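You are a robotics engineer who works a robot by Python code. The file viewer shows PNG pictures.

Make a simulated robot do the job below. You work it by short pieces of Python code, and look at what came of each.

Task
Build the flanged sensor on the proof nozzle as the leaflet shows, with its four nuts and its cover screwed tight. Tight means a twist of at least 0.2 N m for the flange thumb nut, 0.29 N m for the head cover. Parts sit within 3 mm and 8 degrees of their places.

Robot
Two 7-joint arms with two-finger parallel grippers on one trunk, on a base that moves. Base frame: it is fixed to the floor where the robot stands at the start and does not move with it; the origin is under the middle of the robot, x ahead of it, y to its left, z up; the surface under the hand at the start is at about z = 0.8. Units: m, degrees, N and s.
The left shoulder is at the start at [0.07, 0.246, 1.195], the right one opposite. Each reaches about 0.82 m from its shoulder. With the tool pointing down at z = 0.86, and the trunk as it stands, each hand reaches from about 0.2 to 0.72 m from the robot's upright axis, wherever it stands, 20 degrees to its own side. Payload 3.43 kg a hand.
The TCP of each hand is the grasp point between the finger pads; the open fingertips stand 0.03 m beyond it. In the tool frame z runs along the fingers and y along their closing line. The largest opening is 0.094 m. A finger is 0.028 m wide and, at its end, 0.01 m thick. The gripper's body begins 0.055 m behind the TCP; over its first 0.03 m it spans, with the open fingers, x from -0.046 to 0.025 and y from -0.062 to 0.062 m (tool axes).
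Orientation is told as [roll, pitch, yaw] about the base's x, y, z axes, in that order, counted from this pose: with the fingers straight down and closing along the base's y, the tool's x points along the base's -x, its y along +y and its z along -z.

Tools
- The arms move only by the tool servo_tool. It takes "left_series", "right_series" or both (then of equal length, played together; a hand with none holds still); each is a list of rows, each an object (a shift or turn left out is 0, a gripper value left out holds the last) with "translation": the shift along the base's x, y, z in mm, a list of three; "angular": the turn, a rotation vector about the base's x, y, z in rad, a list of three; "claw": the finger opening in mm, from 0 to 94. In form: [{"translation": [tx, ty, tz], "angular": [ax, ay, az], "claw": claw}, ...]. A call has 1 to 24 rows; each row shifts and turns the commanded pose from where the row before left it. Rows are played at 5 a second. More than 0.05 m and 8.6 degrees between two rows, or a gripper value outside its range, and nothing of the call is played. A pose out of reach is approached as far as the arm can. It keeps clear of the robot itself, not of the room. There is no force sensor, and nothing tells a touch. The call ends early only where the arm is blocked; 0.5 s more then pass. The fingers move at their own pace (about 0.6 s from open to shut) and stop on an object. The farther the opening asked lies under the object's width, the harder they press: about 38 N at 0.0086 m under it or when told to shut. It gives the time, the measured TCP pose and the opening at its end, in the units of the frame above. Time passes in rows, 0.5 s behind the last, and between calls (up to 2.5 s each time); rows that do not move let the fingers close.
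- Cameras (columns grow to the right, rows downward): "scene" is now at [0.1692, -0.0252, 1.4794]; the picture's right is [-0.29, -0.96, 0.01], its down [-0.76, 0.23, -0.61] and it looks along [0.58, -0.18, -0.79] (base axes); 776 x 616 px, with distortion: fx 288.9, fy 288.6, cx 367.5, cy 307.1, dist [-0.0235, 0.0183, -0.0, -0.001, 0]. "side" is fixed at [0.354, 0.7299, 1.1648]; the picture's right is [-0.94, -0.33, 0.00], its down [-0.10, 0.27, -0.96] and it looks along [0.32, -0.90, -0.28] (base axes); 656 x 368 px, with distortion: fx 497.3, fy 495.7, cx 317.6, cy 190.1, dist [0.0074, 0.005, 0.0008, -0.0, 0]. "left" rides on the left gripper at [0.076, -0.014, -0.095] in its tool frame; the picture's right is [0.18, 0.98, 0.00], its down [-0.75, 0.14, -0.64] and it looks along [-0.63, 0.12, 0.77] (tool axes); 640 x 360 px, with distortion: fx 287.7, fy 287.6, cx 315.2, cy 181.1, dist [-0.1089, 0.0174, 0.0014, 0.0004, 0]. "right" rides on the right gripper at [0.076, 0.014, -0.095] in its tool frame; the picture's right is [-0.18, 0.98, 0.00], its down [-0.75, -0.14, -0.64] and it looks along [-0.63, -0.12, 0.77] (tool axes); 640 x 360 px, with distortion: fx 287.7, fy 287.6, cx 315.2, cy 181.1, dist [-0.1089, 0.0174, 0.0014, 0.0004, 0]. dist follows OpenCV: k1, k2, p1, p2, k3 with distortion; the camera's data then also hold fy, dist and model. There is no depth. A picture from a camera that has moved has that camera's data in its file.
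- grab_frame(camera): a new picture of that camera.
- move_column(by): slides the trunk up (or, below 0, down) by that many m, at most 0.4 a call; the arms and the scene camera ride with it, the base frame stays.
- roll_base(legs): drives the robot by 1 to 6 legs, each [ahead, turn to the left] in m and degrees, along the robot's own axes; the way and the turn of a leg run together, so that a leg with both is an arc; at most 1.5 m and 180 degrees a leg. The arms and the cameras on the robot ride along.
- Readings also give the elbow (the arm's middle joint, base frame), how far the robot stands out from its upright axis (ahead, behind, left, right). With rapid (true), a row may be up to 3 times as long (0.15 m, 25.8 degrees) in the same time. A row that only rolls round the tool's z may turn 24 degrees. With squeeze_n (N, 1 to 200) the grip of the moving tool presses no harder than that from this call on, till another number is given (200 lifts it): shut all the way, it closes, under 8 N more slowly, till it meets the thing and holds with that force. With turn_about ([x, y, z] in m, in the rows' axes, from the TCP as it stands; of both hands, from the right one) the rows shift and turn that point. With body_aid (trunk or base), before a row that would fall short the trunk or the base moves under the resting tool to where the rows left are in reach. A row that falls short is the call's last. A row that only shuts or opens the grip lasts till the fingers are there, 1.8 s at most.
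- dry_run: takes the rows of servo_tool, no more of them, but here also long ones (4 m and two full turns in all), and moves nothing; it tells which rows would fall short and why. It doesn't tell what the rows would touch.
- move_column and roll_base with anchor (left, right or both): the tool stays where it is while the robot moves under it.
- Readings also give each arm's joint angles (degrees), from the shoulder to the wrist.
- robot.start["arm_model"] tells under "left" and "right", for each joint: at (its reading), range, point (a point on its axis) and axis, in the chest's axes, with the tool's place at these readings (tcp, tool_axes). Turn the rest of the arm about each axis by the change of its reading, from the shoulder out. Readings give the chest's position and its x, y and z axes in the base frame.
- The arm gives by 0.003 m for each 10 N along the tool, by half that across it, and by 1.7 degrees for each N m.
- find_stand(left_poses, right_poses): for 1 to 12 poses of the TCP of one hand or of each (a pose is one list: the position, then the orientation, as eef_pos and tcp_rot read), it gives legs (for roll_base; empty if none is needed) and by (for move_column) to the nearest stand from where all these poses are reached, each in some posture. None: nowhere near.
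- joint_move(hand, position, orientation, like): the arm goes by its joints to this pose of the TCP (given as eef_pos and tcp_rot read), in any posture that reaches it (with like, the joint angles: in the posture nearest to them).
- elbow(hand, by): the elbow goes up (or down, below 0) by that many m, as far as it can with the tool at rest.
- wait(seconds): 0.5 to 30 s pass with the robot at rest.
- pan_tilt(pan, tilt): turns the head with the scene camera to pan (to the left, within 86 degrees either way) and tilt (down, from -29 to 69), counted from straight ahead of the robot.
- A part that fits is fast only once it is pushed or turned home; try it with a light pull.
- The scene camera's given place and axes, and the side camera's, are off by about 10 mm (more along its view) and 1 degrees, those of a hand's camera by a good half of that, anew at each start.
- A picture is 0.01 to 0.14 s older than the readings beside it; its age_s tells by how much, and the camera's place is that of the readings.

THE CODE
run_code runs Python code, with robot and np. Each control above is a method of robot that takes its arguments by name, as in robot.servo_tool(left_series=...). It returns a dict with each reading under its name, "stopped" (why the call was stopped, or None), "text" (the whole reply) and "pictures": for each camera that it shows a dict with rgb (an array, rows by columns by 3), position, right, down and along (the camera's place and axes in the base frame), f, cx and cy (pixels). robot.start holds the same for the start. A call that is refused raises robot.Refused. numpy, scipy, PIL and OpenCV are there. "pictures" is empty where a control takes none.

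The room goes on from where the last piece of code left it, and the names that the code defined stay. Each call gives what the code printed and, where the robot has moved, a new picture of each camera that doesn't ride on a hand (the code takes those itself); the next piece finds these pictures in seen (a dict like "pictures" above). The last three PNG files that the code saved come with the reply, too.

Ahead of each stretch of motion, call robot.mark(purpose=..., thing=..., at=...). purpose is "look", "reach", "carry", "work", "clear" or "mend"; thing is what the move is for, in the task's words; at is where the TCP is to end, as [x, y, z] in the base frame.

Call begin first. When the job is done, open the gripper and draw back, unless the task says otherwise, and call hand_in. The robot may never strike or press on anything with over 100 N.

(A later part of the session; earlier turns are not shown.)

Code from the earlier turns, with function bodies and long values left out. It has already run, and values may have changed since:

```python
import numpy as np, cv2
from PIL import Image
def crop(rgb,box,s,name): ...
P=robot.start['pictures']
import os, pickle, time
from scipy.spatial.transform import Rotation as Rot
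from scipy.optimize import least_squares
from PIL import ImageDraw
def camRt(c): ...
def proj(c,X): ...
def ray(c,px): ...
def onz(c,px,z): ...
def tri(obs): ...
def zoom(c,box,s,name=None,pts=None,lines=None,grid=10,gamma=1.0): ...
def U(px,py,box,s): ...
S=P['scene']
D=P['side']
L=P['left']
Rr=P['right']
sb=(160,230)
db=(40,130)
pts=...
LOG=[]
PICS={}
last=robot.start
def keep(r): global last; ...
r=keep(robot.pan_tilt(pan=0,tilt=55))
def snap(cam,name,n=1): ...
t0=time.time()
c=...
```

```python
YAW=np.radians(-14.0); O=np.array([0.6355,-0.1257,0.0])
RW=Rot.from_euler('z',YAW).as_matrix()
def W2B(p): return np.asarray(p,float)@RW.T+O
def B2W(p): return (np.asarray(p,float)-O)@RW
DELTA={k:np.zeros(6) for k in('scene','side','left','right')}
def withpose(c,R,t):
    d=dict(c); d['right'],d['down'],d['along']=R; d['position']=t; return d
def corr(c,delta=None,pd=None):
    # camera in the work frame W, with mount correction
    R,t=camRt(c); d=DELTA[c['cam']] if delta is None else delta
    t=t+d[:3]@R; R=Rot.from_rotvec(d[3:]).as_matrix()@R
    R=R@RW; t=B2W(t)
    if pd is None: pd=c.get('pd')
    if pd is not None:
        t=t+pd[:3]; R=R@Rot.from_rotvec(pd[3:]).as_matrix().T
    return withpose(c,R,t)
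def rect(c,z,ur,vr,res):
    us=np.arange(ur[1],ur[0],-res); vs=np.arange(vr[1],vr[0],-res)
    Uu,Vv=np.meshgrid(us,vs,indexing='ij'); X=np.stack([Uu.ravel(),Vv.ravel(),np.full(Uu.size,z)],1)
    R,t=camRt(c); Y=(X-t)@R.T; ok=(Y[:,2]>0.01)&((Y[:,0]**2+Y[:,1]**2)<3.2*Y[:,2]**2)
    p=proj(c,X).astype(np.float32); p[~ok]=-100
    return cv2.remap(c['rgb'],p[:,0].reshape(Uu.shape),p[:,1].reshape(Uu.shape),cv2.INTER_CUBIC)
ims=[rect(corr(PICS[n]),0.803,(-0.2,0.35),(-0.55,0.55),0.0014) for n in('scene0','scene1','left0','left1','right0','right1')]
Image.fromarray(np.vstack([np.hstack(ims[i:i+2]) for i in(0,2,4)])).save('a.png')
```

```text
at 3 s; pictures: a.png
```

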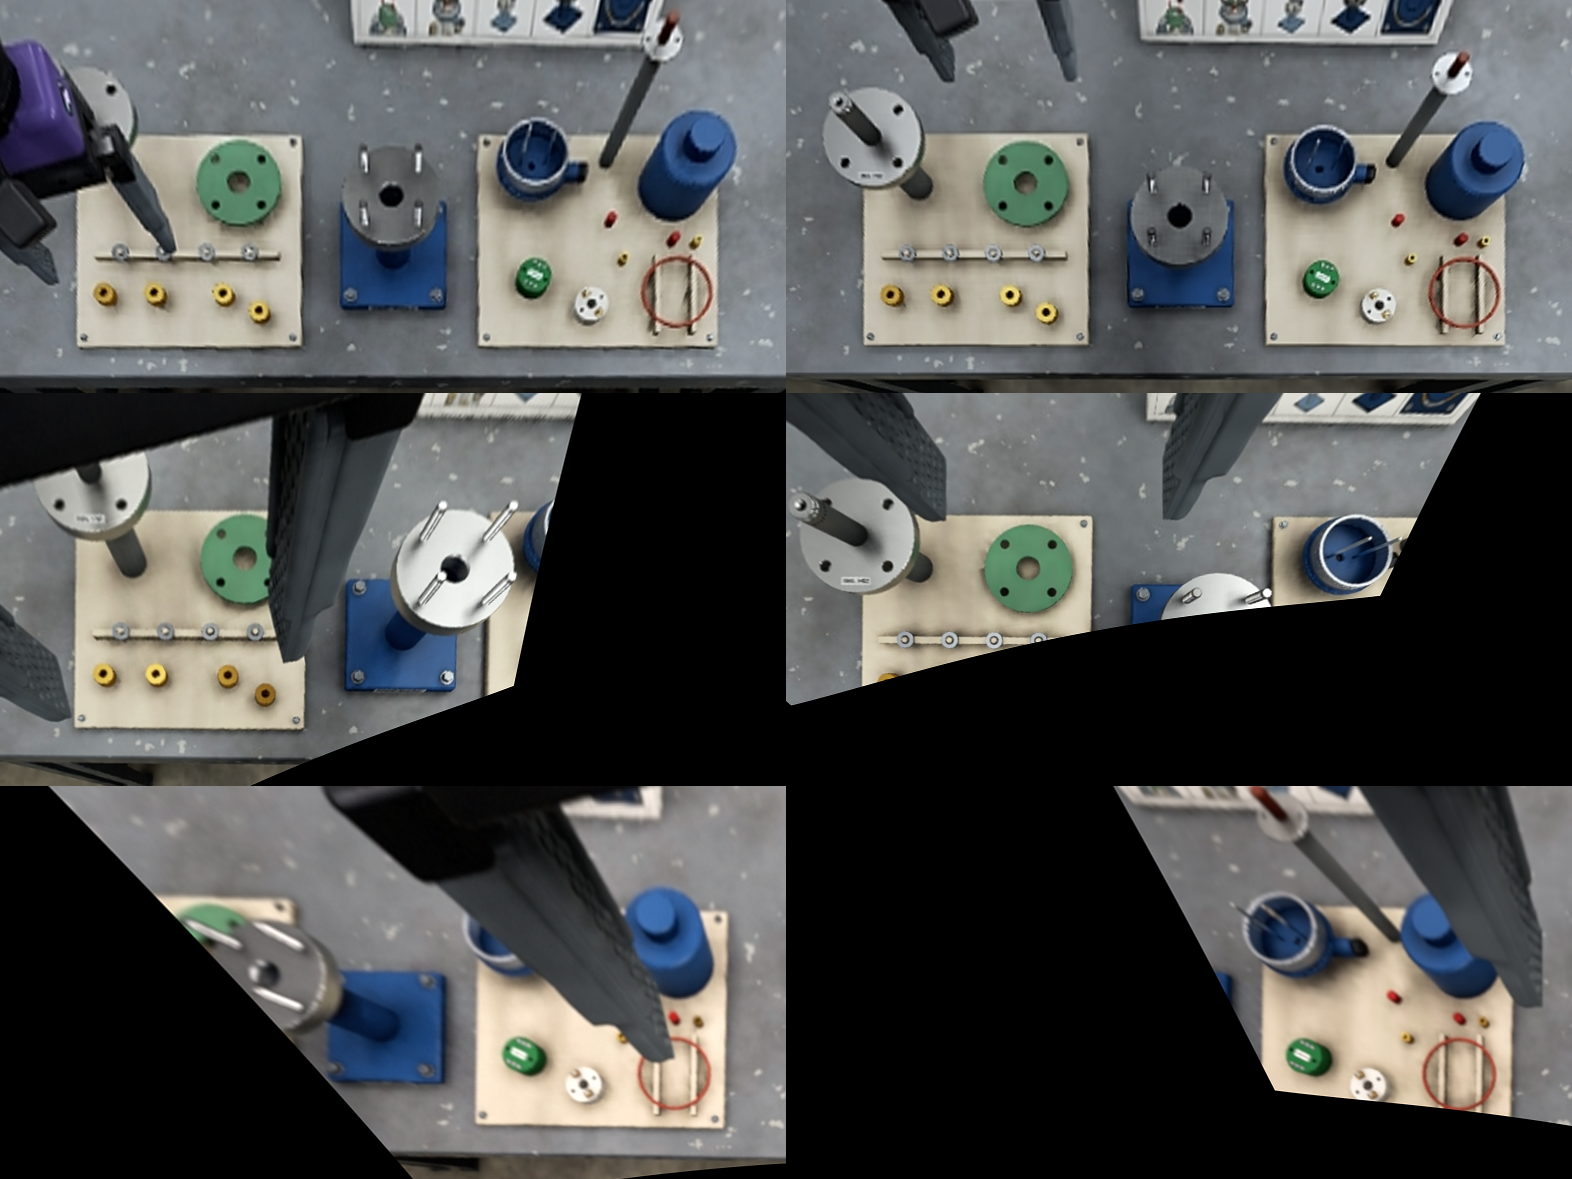

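```python
OBS=[]  # (pic, feat, px, sigma)
nm={id(S):'scene0',id(D):'side1',id(L):'left0',id(Rr):'right0'}
for k,o in pts.items():
    for c,p in o: OBS.append((nm[id(c)],k,np.array(p),0.6))
def add(pic,box,s,d,sig=0.5):
    for k,p in d.items(): OBS.append((pic,k,np.array(U(p[0],p[1],box,s)),sig))
add('scene1',(160,260),3.6,dict(ltray_FL=(55,517),ltray_FR=(516,519),ltray_BR=(560,163),base_FL=(648,430),base_FR=(828,430),rtray_FL=(943,520),rtray_FR=(1433,519),rtray_BL=(908,163),nut1=(131,428),nut2=(236,428),nut3=(379,430),nut4=(450,466),wash1=(191,348),wash2=(277,348),wash3=(363,348),wash4=(449,348),gasket=(450,227),nozzle=(739,283),welltop=(153,107),green=(1031,396),white=(1161,453),cover=(1309,178)))
add('left1',(0,0),2,dict(ltray_BR=(598,223),gasket=(721,161),wash1=(1006,76),wash2=(925,50),wash3=(837,26),rtray_BL=(226,166),base_BL=(494,66),welltop=(1029,329)))
add('left0',(0,0),2,dict(nut2=(672,275),nut3=(555,226),wash2=(626,323),wash3=(557,298),base_BL=(296,271)))
add('side1',db,3,dict(nut2=(574,523),nut3=(709,443),wash2=(500,488),wash3=(586,442),base_BL=(727,307),welltop=(247,191),rtray_BL=(781,213)))
add('right1',(0,0),2,dict(green=(1206,73),white=(1115,30),cover=(962,296)))
add('scene0',sb,4,dict(rtray_BL=(930,202)))
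from scipy.sparse import lil_matrix
FEAT={}; ZG={}  # ZG: feature -> name of a shared height
ZV={'table':0.80}
def bundle(obs=None,pn=(0.0007,0.002),verbose=True,free=('scene','side','left','right')):
    obs=OBS if obs is None else obs
    pics=sorted({o[0] for o in obs}); feats=sorted({o[1] for o in obs})
    for f in feats:
        if f not in FEAT:
            oo=[(corr(PICS[o[0]]),o[2]) for o in obs if o[1]==f]
            FEAT[f]=tri(oo)[0] if (len(oo)>1 and f not in ZG) else onz(oo[0][0],oo[0][1],ZV.get(ZG.get(f),0.81))
    cams=list(DELTA); zs=list(ZV)
    x0=np.r_[np.concatenate([DELTA[k] for k in cams]),np.concatenate([PICS[p].get('pd',np.zeros(6)) for p in pics]),np.concatenate([FEAT[f] for f in feats]),[ZV[z] for z in zs]]
    ic=lambda k:6*cams.index(k); op=6*len(cams); of=op+6*len(pics); oz=of+3*len(feats)
    fi={f:i for i,f in enumerate(feats)}
    by={p:[o for o in obs if o[0]==p] for p in pics}
    idx={p:np.array([fi[o[1]] for o in by[p]]) for p in pics}; px={p:np.array([o[2] for o in by[p]]) for p in pics}; sg={p:np.array([o[3] for o in by[p]])[:,None] for p in pics}
    zf=[f for f in feats if f in ZG]
    def res(x):
        F=x[of:oz].reshape(-1,3); out=[]
        for i,p in enumerate(pics):
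            c=PICS[p]; cc=corr(c,x[ic(c['cam']):ic(c['cam'])+6],x[op+6*i:op+6*i+6])
            out.append(((proj(cc,F[idx[p]])-px[p])/sg[p]).ravel())
        for k in cams:
            s=1.0 if k in('scene','side') else 0.55
            out.append(x[ic(k):ic(k)+6]/(s*np.array([.007,.007,.01,.012,.012,.012])))
        for i,p in enumerate(pics):
            m=0.01 if PICS[p]['cam']=='side' else 1.0
            out.append(x[op+6*i:op+6*i+6]/(m*np.repeat(pn,3)))
        out.append(np.array([(F[fi[f],2]-x[oz+zs.index(ZG[f])])/0.0001 for f in zf]))
        out.append(np.array([(x[oz+zs.index('table')]-0.8)/0.01]))
        return np.concatenate(out)
    n=len(res(x0)); J=lil_matrix((n,len(x0)),dtype=int); r=0
    for i,p in enumerate(pics):
        for j in idx[p]:
            k=ic(PICS[p]['cam']); J[r:r+2,k:k+6]=1; J[r:r+2,op+6*i:op+6*i+6]=1; J[r:r+2,of+3*j:of+3*j+3]=1; r+=2
    nobs=r
    for j in range(of): J[r,j]=1; r+=1
    for f in zf: J[r,of+3*fi[f]+2]=1; J[r,oz+zs.index(ZG[f])]=1; r+=1
    J[r,oz+zs.index('table')]=1
    from scipy.optimize._numdiff import approx_derivative, group_columns
    Jc=J.tocsr(); grp=group_columns(Jc); x=x0.copy()
    for it in range(12):
        r_=res(x); Jm=approx_derivative(res,x,method='2-point',abs_step=1e-7,sparsity=(Jc,grp),f0=r_)
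        w=np.ones(n); e=np.repeat(np.linalg.norm(r_[:nobs].reshape(-1,2),axis=1),2)
        w[:nobs]=1/(1+(e/2.5)**2) if it>1 else 1/np.sqrt(1+(e/5)**2)
        H=(Jm.T@Jm.multiply(w[:,None])).toarray()+1e-3*np.eye(len(x)); dx=-np.linalg.solve(H,Jm.T@(w*r_)); x=x+dx
        if np.abs(dx).max()<2e-6: break
    sd=np.sqrt(np.diag(np.linalg.inv(H)))
    for k in cams: DELTA[k]=x[ic(k):ic(k)+6].copy()
    for i,p in enumerate(pics): PICS[p]['pd']=x[op+6*i:op+6*i+6].copy()
    for f in feats: FEAT[f]=x[of+3*fi[f]:of+3*fi[f]+3].copy()
    for i,z in enumerate(zs): ZV[z]=x[oz+i]
    if verbose:
        for k in cams: print(k,(DELTA[k][:3]*1e3).round(1),np.degrees(DELTA[k][3:]).round(2),'+-',(sd[ic(k):ic(k)+3]*1e3).round(1),np.degrees(sd[ic(k)+3:ic(k)+6]).round(2))
        for p in pics:
            e=np.linalg.norm(proj(corr(PICS[p]),np.array([FEAT[o[1]] for o in by[p]]))-px[p],axis=1)
            print(p,len(e),'med %.2f max %.2f'%(np.median(e),e.max()),(PICS[p]['pd'][:3]*1e3).round(2),np.degrees(PICS[p]['pd'][3:]).round(2))
        print(ZV)
bundle()
for f in FEAT: print(f,FEAT[f])
```

```text
scene [-1.9 -9.2 -7.6] [-0.17 -0.56 -0.58] +- [4.  4.  3.7] [0.29 0.28 0.21]
side [ 5.3  0.9 -0.6] [ 0.11 -0.01 -0.43] +- [4.3 4.4 5.4] [0.25 0.22 0.34]
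left [-1.4 -0.5  0.8] [ 0.07 -0.21 -0.3 ] +- [2.9 2.8 3.5] [0.27 0.25 0.2 ]
right [ 1.5 -0.9  2.3] [-0.07  0.17  0.37] +- [3.1 3.1 3.7] [0.31 0.27 0.22]
left0 15 med 0.29 max 0.50 [-0.11 -0.07 -0.21] [ 0.02  0.04 -0.01]
left1 8 med 0.14 max 0.40 [ 0.12 -0.    0.19] [-0.   -0.04  0.  ]
right0 7 med 0.44 max 0.80 [0.08 0.11 0.05] [-0.03 -0.03  0.03]
right1 3 med 0.11 max 0.31 [-0.1  -0.04 -0.09] [-0.    0.04 -0.01]
scene0 17 med 0.17 max 0.76 [-0.11 -0.02  0.15] [ 0.02  0.   -0.02]
scene1 22 med 0.20 max 0.40 [ 0.15  0.05 -0.08] [-0.02 -0.01 -0.  ]
side1 21 med 0.15 max 0.41 [-0. -0. -0.] [ 0. -0. -0.]
{'table': np.float64(0.8)}
base_BL [0.0663 0.0533 0.8137]
base_FL [-0.0553  0.0561  0.8151]
base_FR [-0.0561 -0.0652  0.8136]
cover [ 0.0954 -0.4027  0.8862]
gasket [0.0989 0.2079 0.8216]
green [-0.0382 -0.2011  0.8258]
ltray_BR [0.1644 0.1339 0.8092]
ltray_FL [-0.1079  0.4321  0.8107]
ltray_FR [-0.1112  0.1378  0.8092]
nozzle [ 0.0048 -0.0055  0.9107]
nut1 [-0.0541  0.3944  0.8251]
nut2 [-0.0551  0.3252  0.825 ]
nut3 [-0.0578  0.2306  0.8255]
nut4 [-0.0817  0.1809  0.8252]
rtray_BL [ 0.1623 -0.14    0.8079]
rtray_FL [-0.1142 -0.1362  0.8073]
rtray_FR [-0.118  -0.4539  0.8072]
wash1 [0.0049 0.3735 0.8203]
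wash2 [0.0036 0.3134 0.8201]
wash3 [0.0034 0.254  0.8196]
wash4 [0.0022 0.1942 0.8204]
welltop [0.1033 0.3614 0.9656]
white [-0.0756 -0.2816  0.8198]
at 3 s; pictures: none, as the robot has not moved
```

```python
zoom(PICS['side1'],(205,0,305,115),8,'a.png',gamma=0.6)
zoom(PICS['side1'],(70,180,330,350),5.5,'b.png',gamma=0.8)
zoom(PICS['left1'],(280,0,560,200),5,'c.png',gamma=0.8)
```

```text
at 3 s; pictures: a.png, b.png, c.png
```

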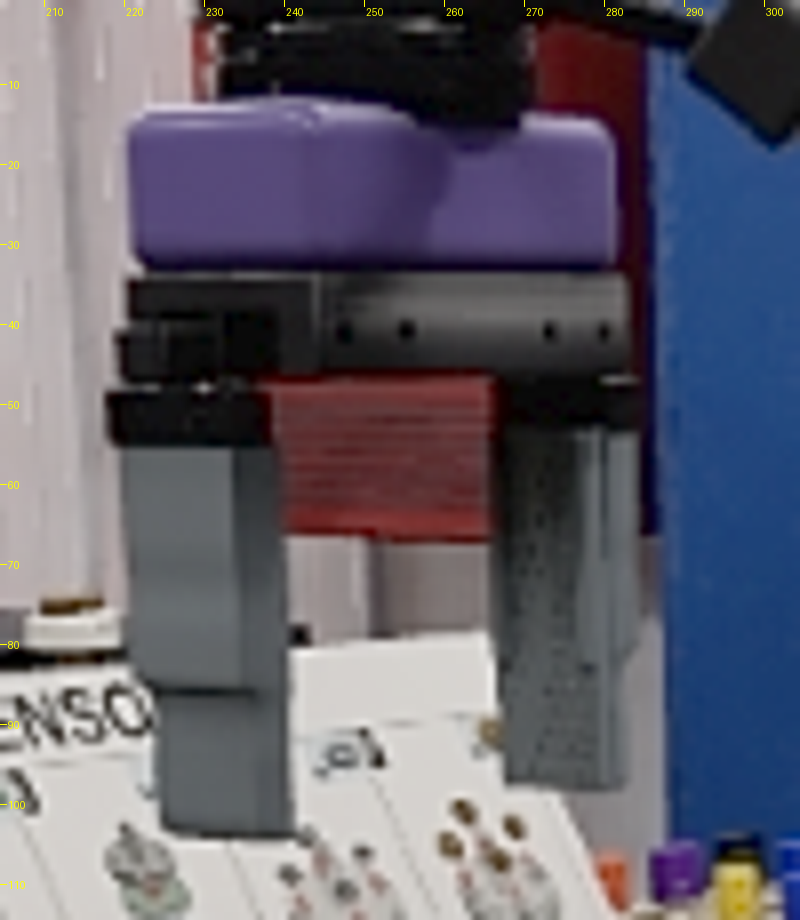

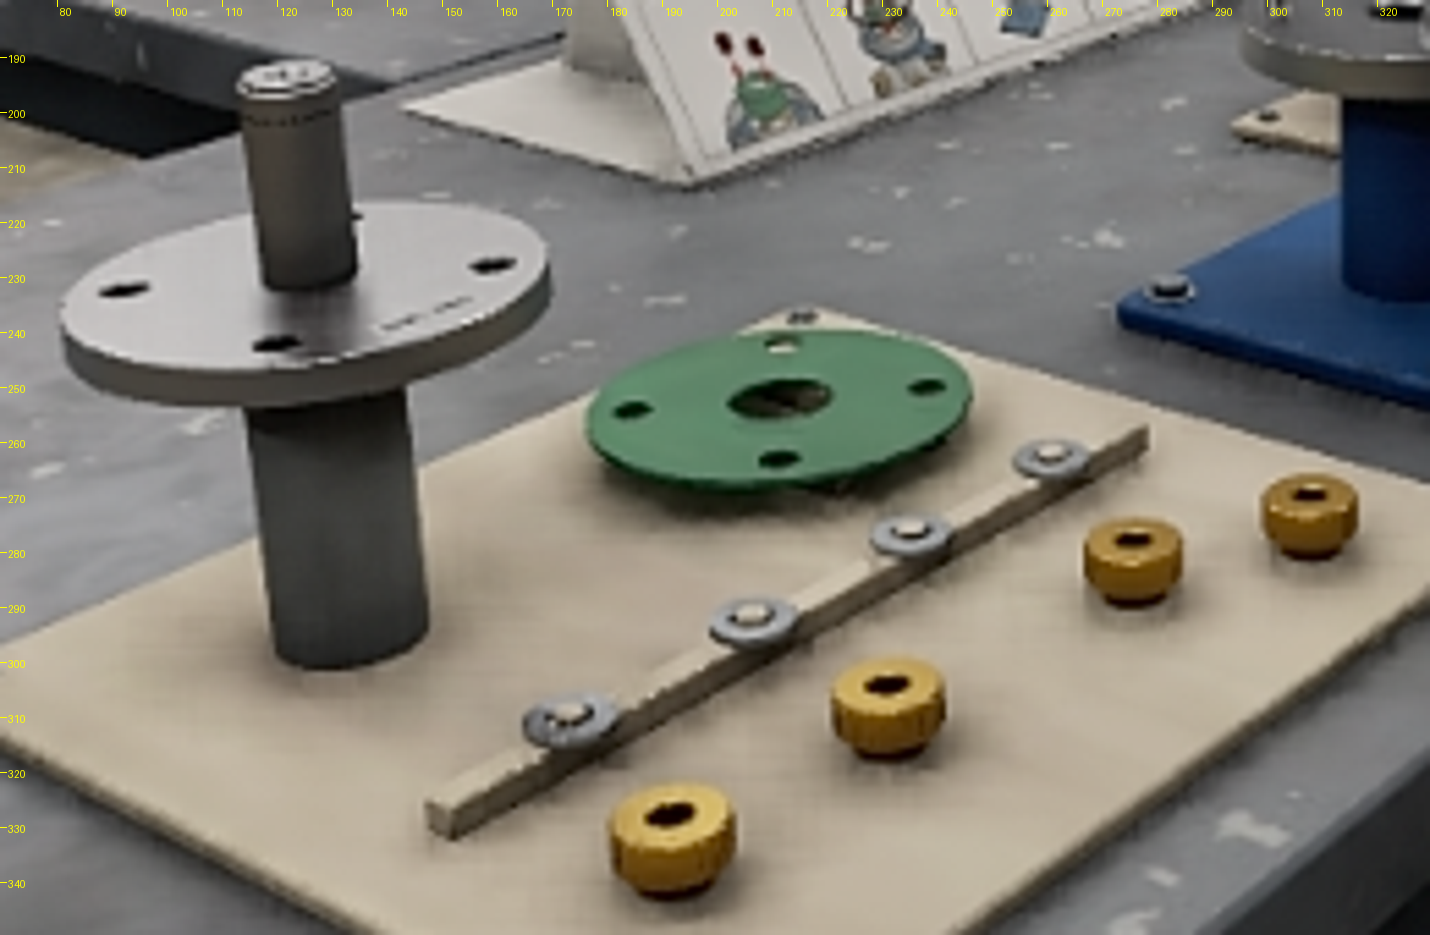

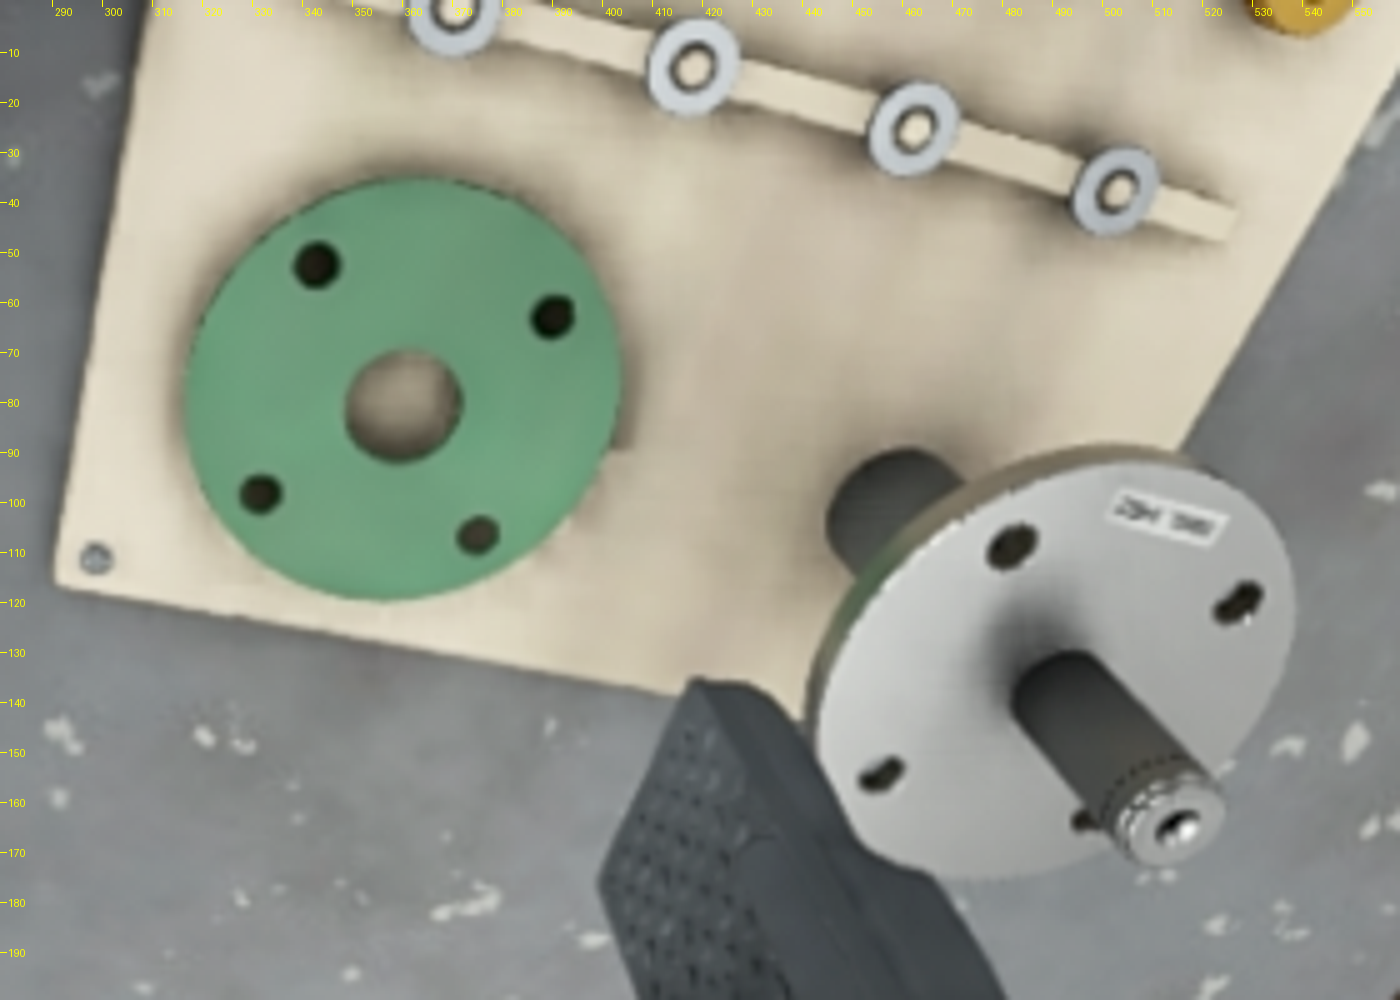

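```python
from scipy.ndimage import map_coordinates, gaussian_filter1d
MOUNT={'left':dict(p=np.array([0.076,-0.014,-0.095])),'right':dict(p=np.array([0.076,0.014,-0.095]))}
R0=np.diag([-1.,1,-1])
def rdR(rot): return Rot.from_euler('xyz',rot,degrees=True).as_matrix()@R0
for n in('left0','left1','right0','right1'):
    c=PICS[n]; h=c['cam']; R,t=camRt(c); Rt=rdR(c['rd'][h+'_tcp_rot']); p=np.array(c['rd'][h+'_eef_pos'])
    print(n,(t-p)@Rt, (R@Rt).ravel())
def circ(cen,r,a0=0,a1=360,n=72,tilt=(0,0)):
    a=np.radians(np.linspace(a0,a1,n)); x=r*np.cos(a); y=r*np.sin(a)
    return np.stack([cen[0]+x,cen[1]+y,cen[2]+tilt[0]*x+tilt[1]*y],1)
def edges(c,P2,rng=3.0,pol=None,thr=6,col=None):
    img=c.get('rgbf',c['rgb']).astype(float)
    T=np.gradient(P2,axis=0); T/=np.linalg.norm(T,axis=1,keepdims=True)+1e-12; N=np.stack([T[:,1],-T[:,0]],1)
    if ((P2-P2.mean(0))*N).sum()<0: N=-N
    s=np.arange(-rng-1,rng+1.01,0.125); Q=P2[:,None,:]+s[None,:,None]*N[:,None,:]
    prof=np.stack([np.mean([map_coordinates(img[...,k],[Q[...,1]+o*T[:,1:2],Q[...,0]+o*T[:,0:1]],order=1,mode='nearest') for o in(-0.6,0,0.6)],0) for k in range(3)],-1)
    g=gaussian_filter1d(prof,4.5,axis=1,order=1)/0.125
    m=np.linalg.norm(g,axis=2)/np.sqrt(3) if (pol is None and col is None) else (g.mean(2)*pol if col is None else g@np.array(col,float))
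    mm=m[:,8:-8]; j=mm.argmax(1)+8; i=np.arange(len(j))
    a,b,d=m[i,j-1],m[i,j],m[i,j+1]; off=np.clip(0.5*(a-d)/(a-2*b+d-1e-9),-1,1)
    ok=(b>thr)&(j>8)&(j<len(s)-9)&(P2[:,0]>2)&(P2[:,0]<img.shape[1]-3)&(P2[:,1]>2)&(P2[:,1]<img.shape[0]-3)
    return P2+(s[j]+off*0.125)[:,None]*N,N,ok
def fit(model,x0,rngs=(4,2,1.2),prior=None,thr=6,verbose=True):
    # model(x)-> list of (cam, 3D points, opts)
    x=np.array(x0,float)
    for rng in rngs:
        ms=model(x); E=[edges(m[0],proj(m[0],m[1]),rng,thr=thr,**(m[2] if len(m)>2 else {})) for m in ms]
        def res(y):
            o=[((proj(m[0],m[1])-e[0])*e[1]).sum(1)[e[2]] for m,e in zip(model(y),E)]
            if prior is not None: o.append(0.3*(y-np.array(x0))/np.array(prior))
            return np.concatenate(o)
        r=least_squares(res,x,loss='cauchy',f_scale=max(0.3,rng/5),x_scale=1e-3,diff_step=None); x=r.x
    if verbose: print('fit n',[int(e[2].sum()) for e in E],'med|r| %.2f'%np.median(np.abs(r.fun)))
    return x
def overlay(c,curves,s=6,name=None,pad=12,pts=None,gamma=0.8,box=None,maxw=1500):
    Ls=[(proj(c,k[0]),k[1]) if isinstance(k,tuple) else proj(c,k) for k in curves]
    if box is None:
        A=np.vstack([l[0] if isinstance(l,tuple) else l for l in Ls]); box=(*(A.min(0)-pad),*(A.max(0)+pad))
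    s=min(s,maxw/(min(box[2],c['rgb'].shape[1])-max(box[0],0)),1100/(min(box[3],c['rgb'].shape[0])-max(box[1],0)))
    return zoom(c,box,s,name,lines=Ls,pts=None if pts is None else proj(c,pts),gamma=gamma,grid=10 if s>=4 else 20)
def montage(ims,name):
    Wd=sum(i.width for i in ims); H=max(i.height for i in ims); m=Image.new('RGB',(Wd,H)); x=0
    for i in ims: m.paste(i,(x,0)); x+=i.width
    m.save(name)
C=lambda n:corr(PICS[n])
def gask(x):
    cen=x[:3]; cs=[circ(cen,x[3]),circ(cen,x[4],n=36)]
    for k in range(4):
        a=x[7]+np.pi/4+k*np.pi/2; cs.append(circ(cen+x[5]*np.array([np.cos(a),np.sin(a),0]),x[6],n=16))
    return cs
cams=[C(n) for n in('left1','scene1','side1','scene0')]
xg=fit(lambda x:[(c,k) for c in cams for k in gask(x)],[*FEAT['gasket'],0.057,0.015,0.044,0.0055,0],rngs=(3,2,1))
print(xg)
montage([overlay(c,gask(xg),6) for c in cams[:3]],'a.png')
# fingers
def toolcam(c,delta=True):
    h=c['cam']; R,t=camRt(c); Rt=rdR(c['rd'][h+'_tcp_rot']); p=np.array(c['rd'][h+'_eef_pos'])
    R=R@Rt; t=(t-p)@Rt
    if delta: d=DELTA[h]; t=t+d[:3]@R; R=Rot.from_rotvec(d[3:]).as_matrix()@R
    return withpose(c,R,t)
tc=toolcam(PICS['left1'])
def fbox(op,th=0.010,w=0.014,z0=0.0,z1=0.03):
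    o=[]
    for s in(1,-1):
        y0=s*op/2;y1=s*(op/2+th)
        o.append(np.array([[w,y0,z0],[w,y0,z1],[-w,y0,z1],[-w,y0,z0]])); o.append(np.array([[w,y1,z0],[w,y1,z1],[w,y0,z1]]))
    return o
overlay(tc,fbox(0.094),4,'b.png',box=(90,80,560,280),gamma=0.55)
```

```text
left0 [ 0.0771 -0.0154 -0.0964] [ 0.1841  0.9829 -0.0004 -0.7537  0.1409 -0.642  -0.6309  0.1185  0.7667]
left1 [ 0.0768 -0.0151 -0.0948] [ 0.1848  0.9828 -0.0012 -0.7543  0.1411 -0.6412 -0.63    0.1194  0.7674]
right0 [ 0.0752  0.0141 -0.095 ] [-0.1848  0.9828 -0.0001 -0.7519 -0.1414 -0.6439 -0.6328 -0.1189  0.7651]
right1 [ 0.0766  0.0147 -0.0948] [-0.1849  0.9828  0.0022 -0.7511 -0.1398 -0.6452 -0.6338 -0.121   0.764 ]
fit n [66, 36, 16, 16, 16, 16, 67, 36, 16, 16, 16, 16, 71, 36, 16, 16, 16, 5, 70, 36, 15, 16, 16, 16] med|r| 0.18
[ 0.0998  0.208   0.8208  0.0589  0.0161  0.045   0.0058 -0.0115]
at 3 s; pictures: a.png, b.png
```

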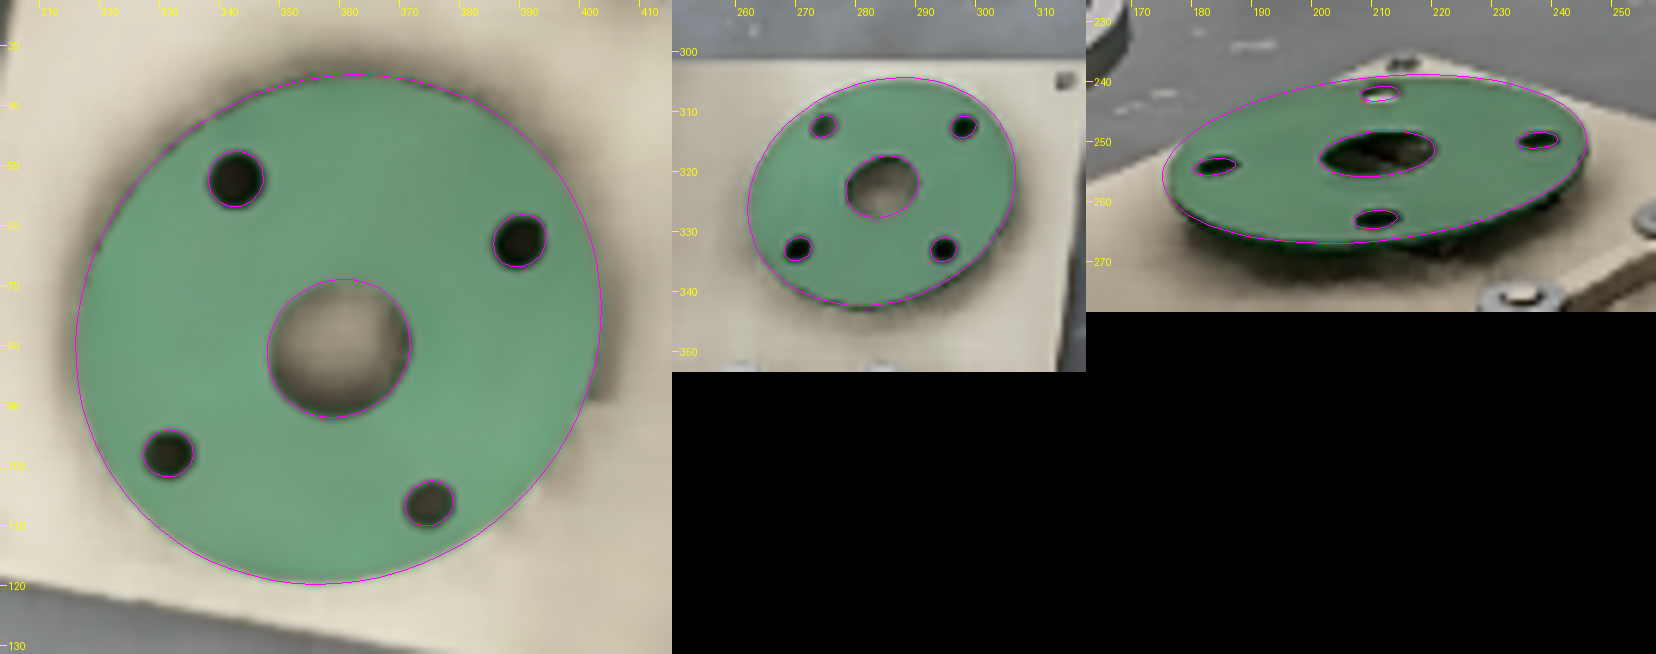

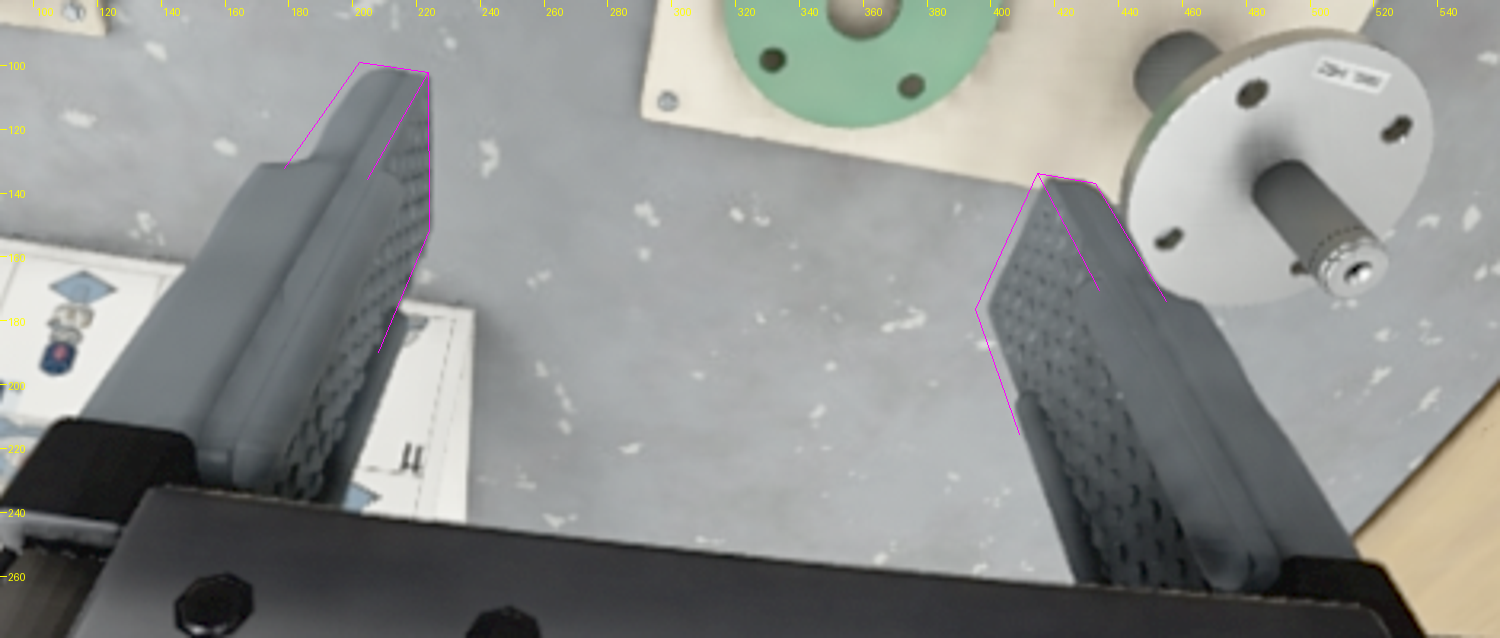

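```python
def nomM(h):
    s=1 if h=='left' else -1; a=np.radians(10.65)*s; b=np.radians(40)
    Rz=Rot.from_euler('z',-a).as_matrix()
    R=np.array([[0,1,0],[-np.cos(b),0,-np.sin(b)],[-np.sin(b),0,np.cos(b)]])@Rz.T
    return R,Rz@np.array([0.0775,0,-0.095])
print(nomM('left'),nomM('right'))
def toolcam(c,d=None):
    h=c['cam']; R,t=nomM(h); d=DELTA[h] if d is None else d
    t=t+d[:3]@R; R=Rot.from_rotvec(d[3:]).as_matrix()@R
    return withpose(c,R,t)
montage([zoom(PICS['left1'],(165,92,240,200),9,gamma=0.55),zoom(PICS['left1'],(390,125,480,233),9,gamma=0.55)],'a.png')
montage([zoom(PICS['right1'],(160,125,240,233),9,gamma=0.55),zoom(PICS['right0'],(392,92,470,200),9,gamma=0.55)],'b.png')
zoom(PICS['scene1'],(225,190,330,290),10,'c.png',gamma=0.6)
```

```text
(array([[ 0.1848,  0.9828,  0.    ],
       [-0.7528,  0.1416, -0.6428],
       [-0.6317,  0.1188,  0.766 ]]), array([ 0.0762, -0.0143, -0.095 ])) (array([[-0.1848,  0.9828,  0.    ],
       [-0.7528, -0.1416, -0.6428],
       [-0.6317, -0.1188,  0.766 ]]), array([ 0.0762,  0.0143, -0.095 ]))
at 3 s; pictures: a.png, b.png, c.png
```

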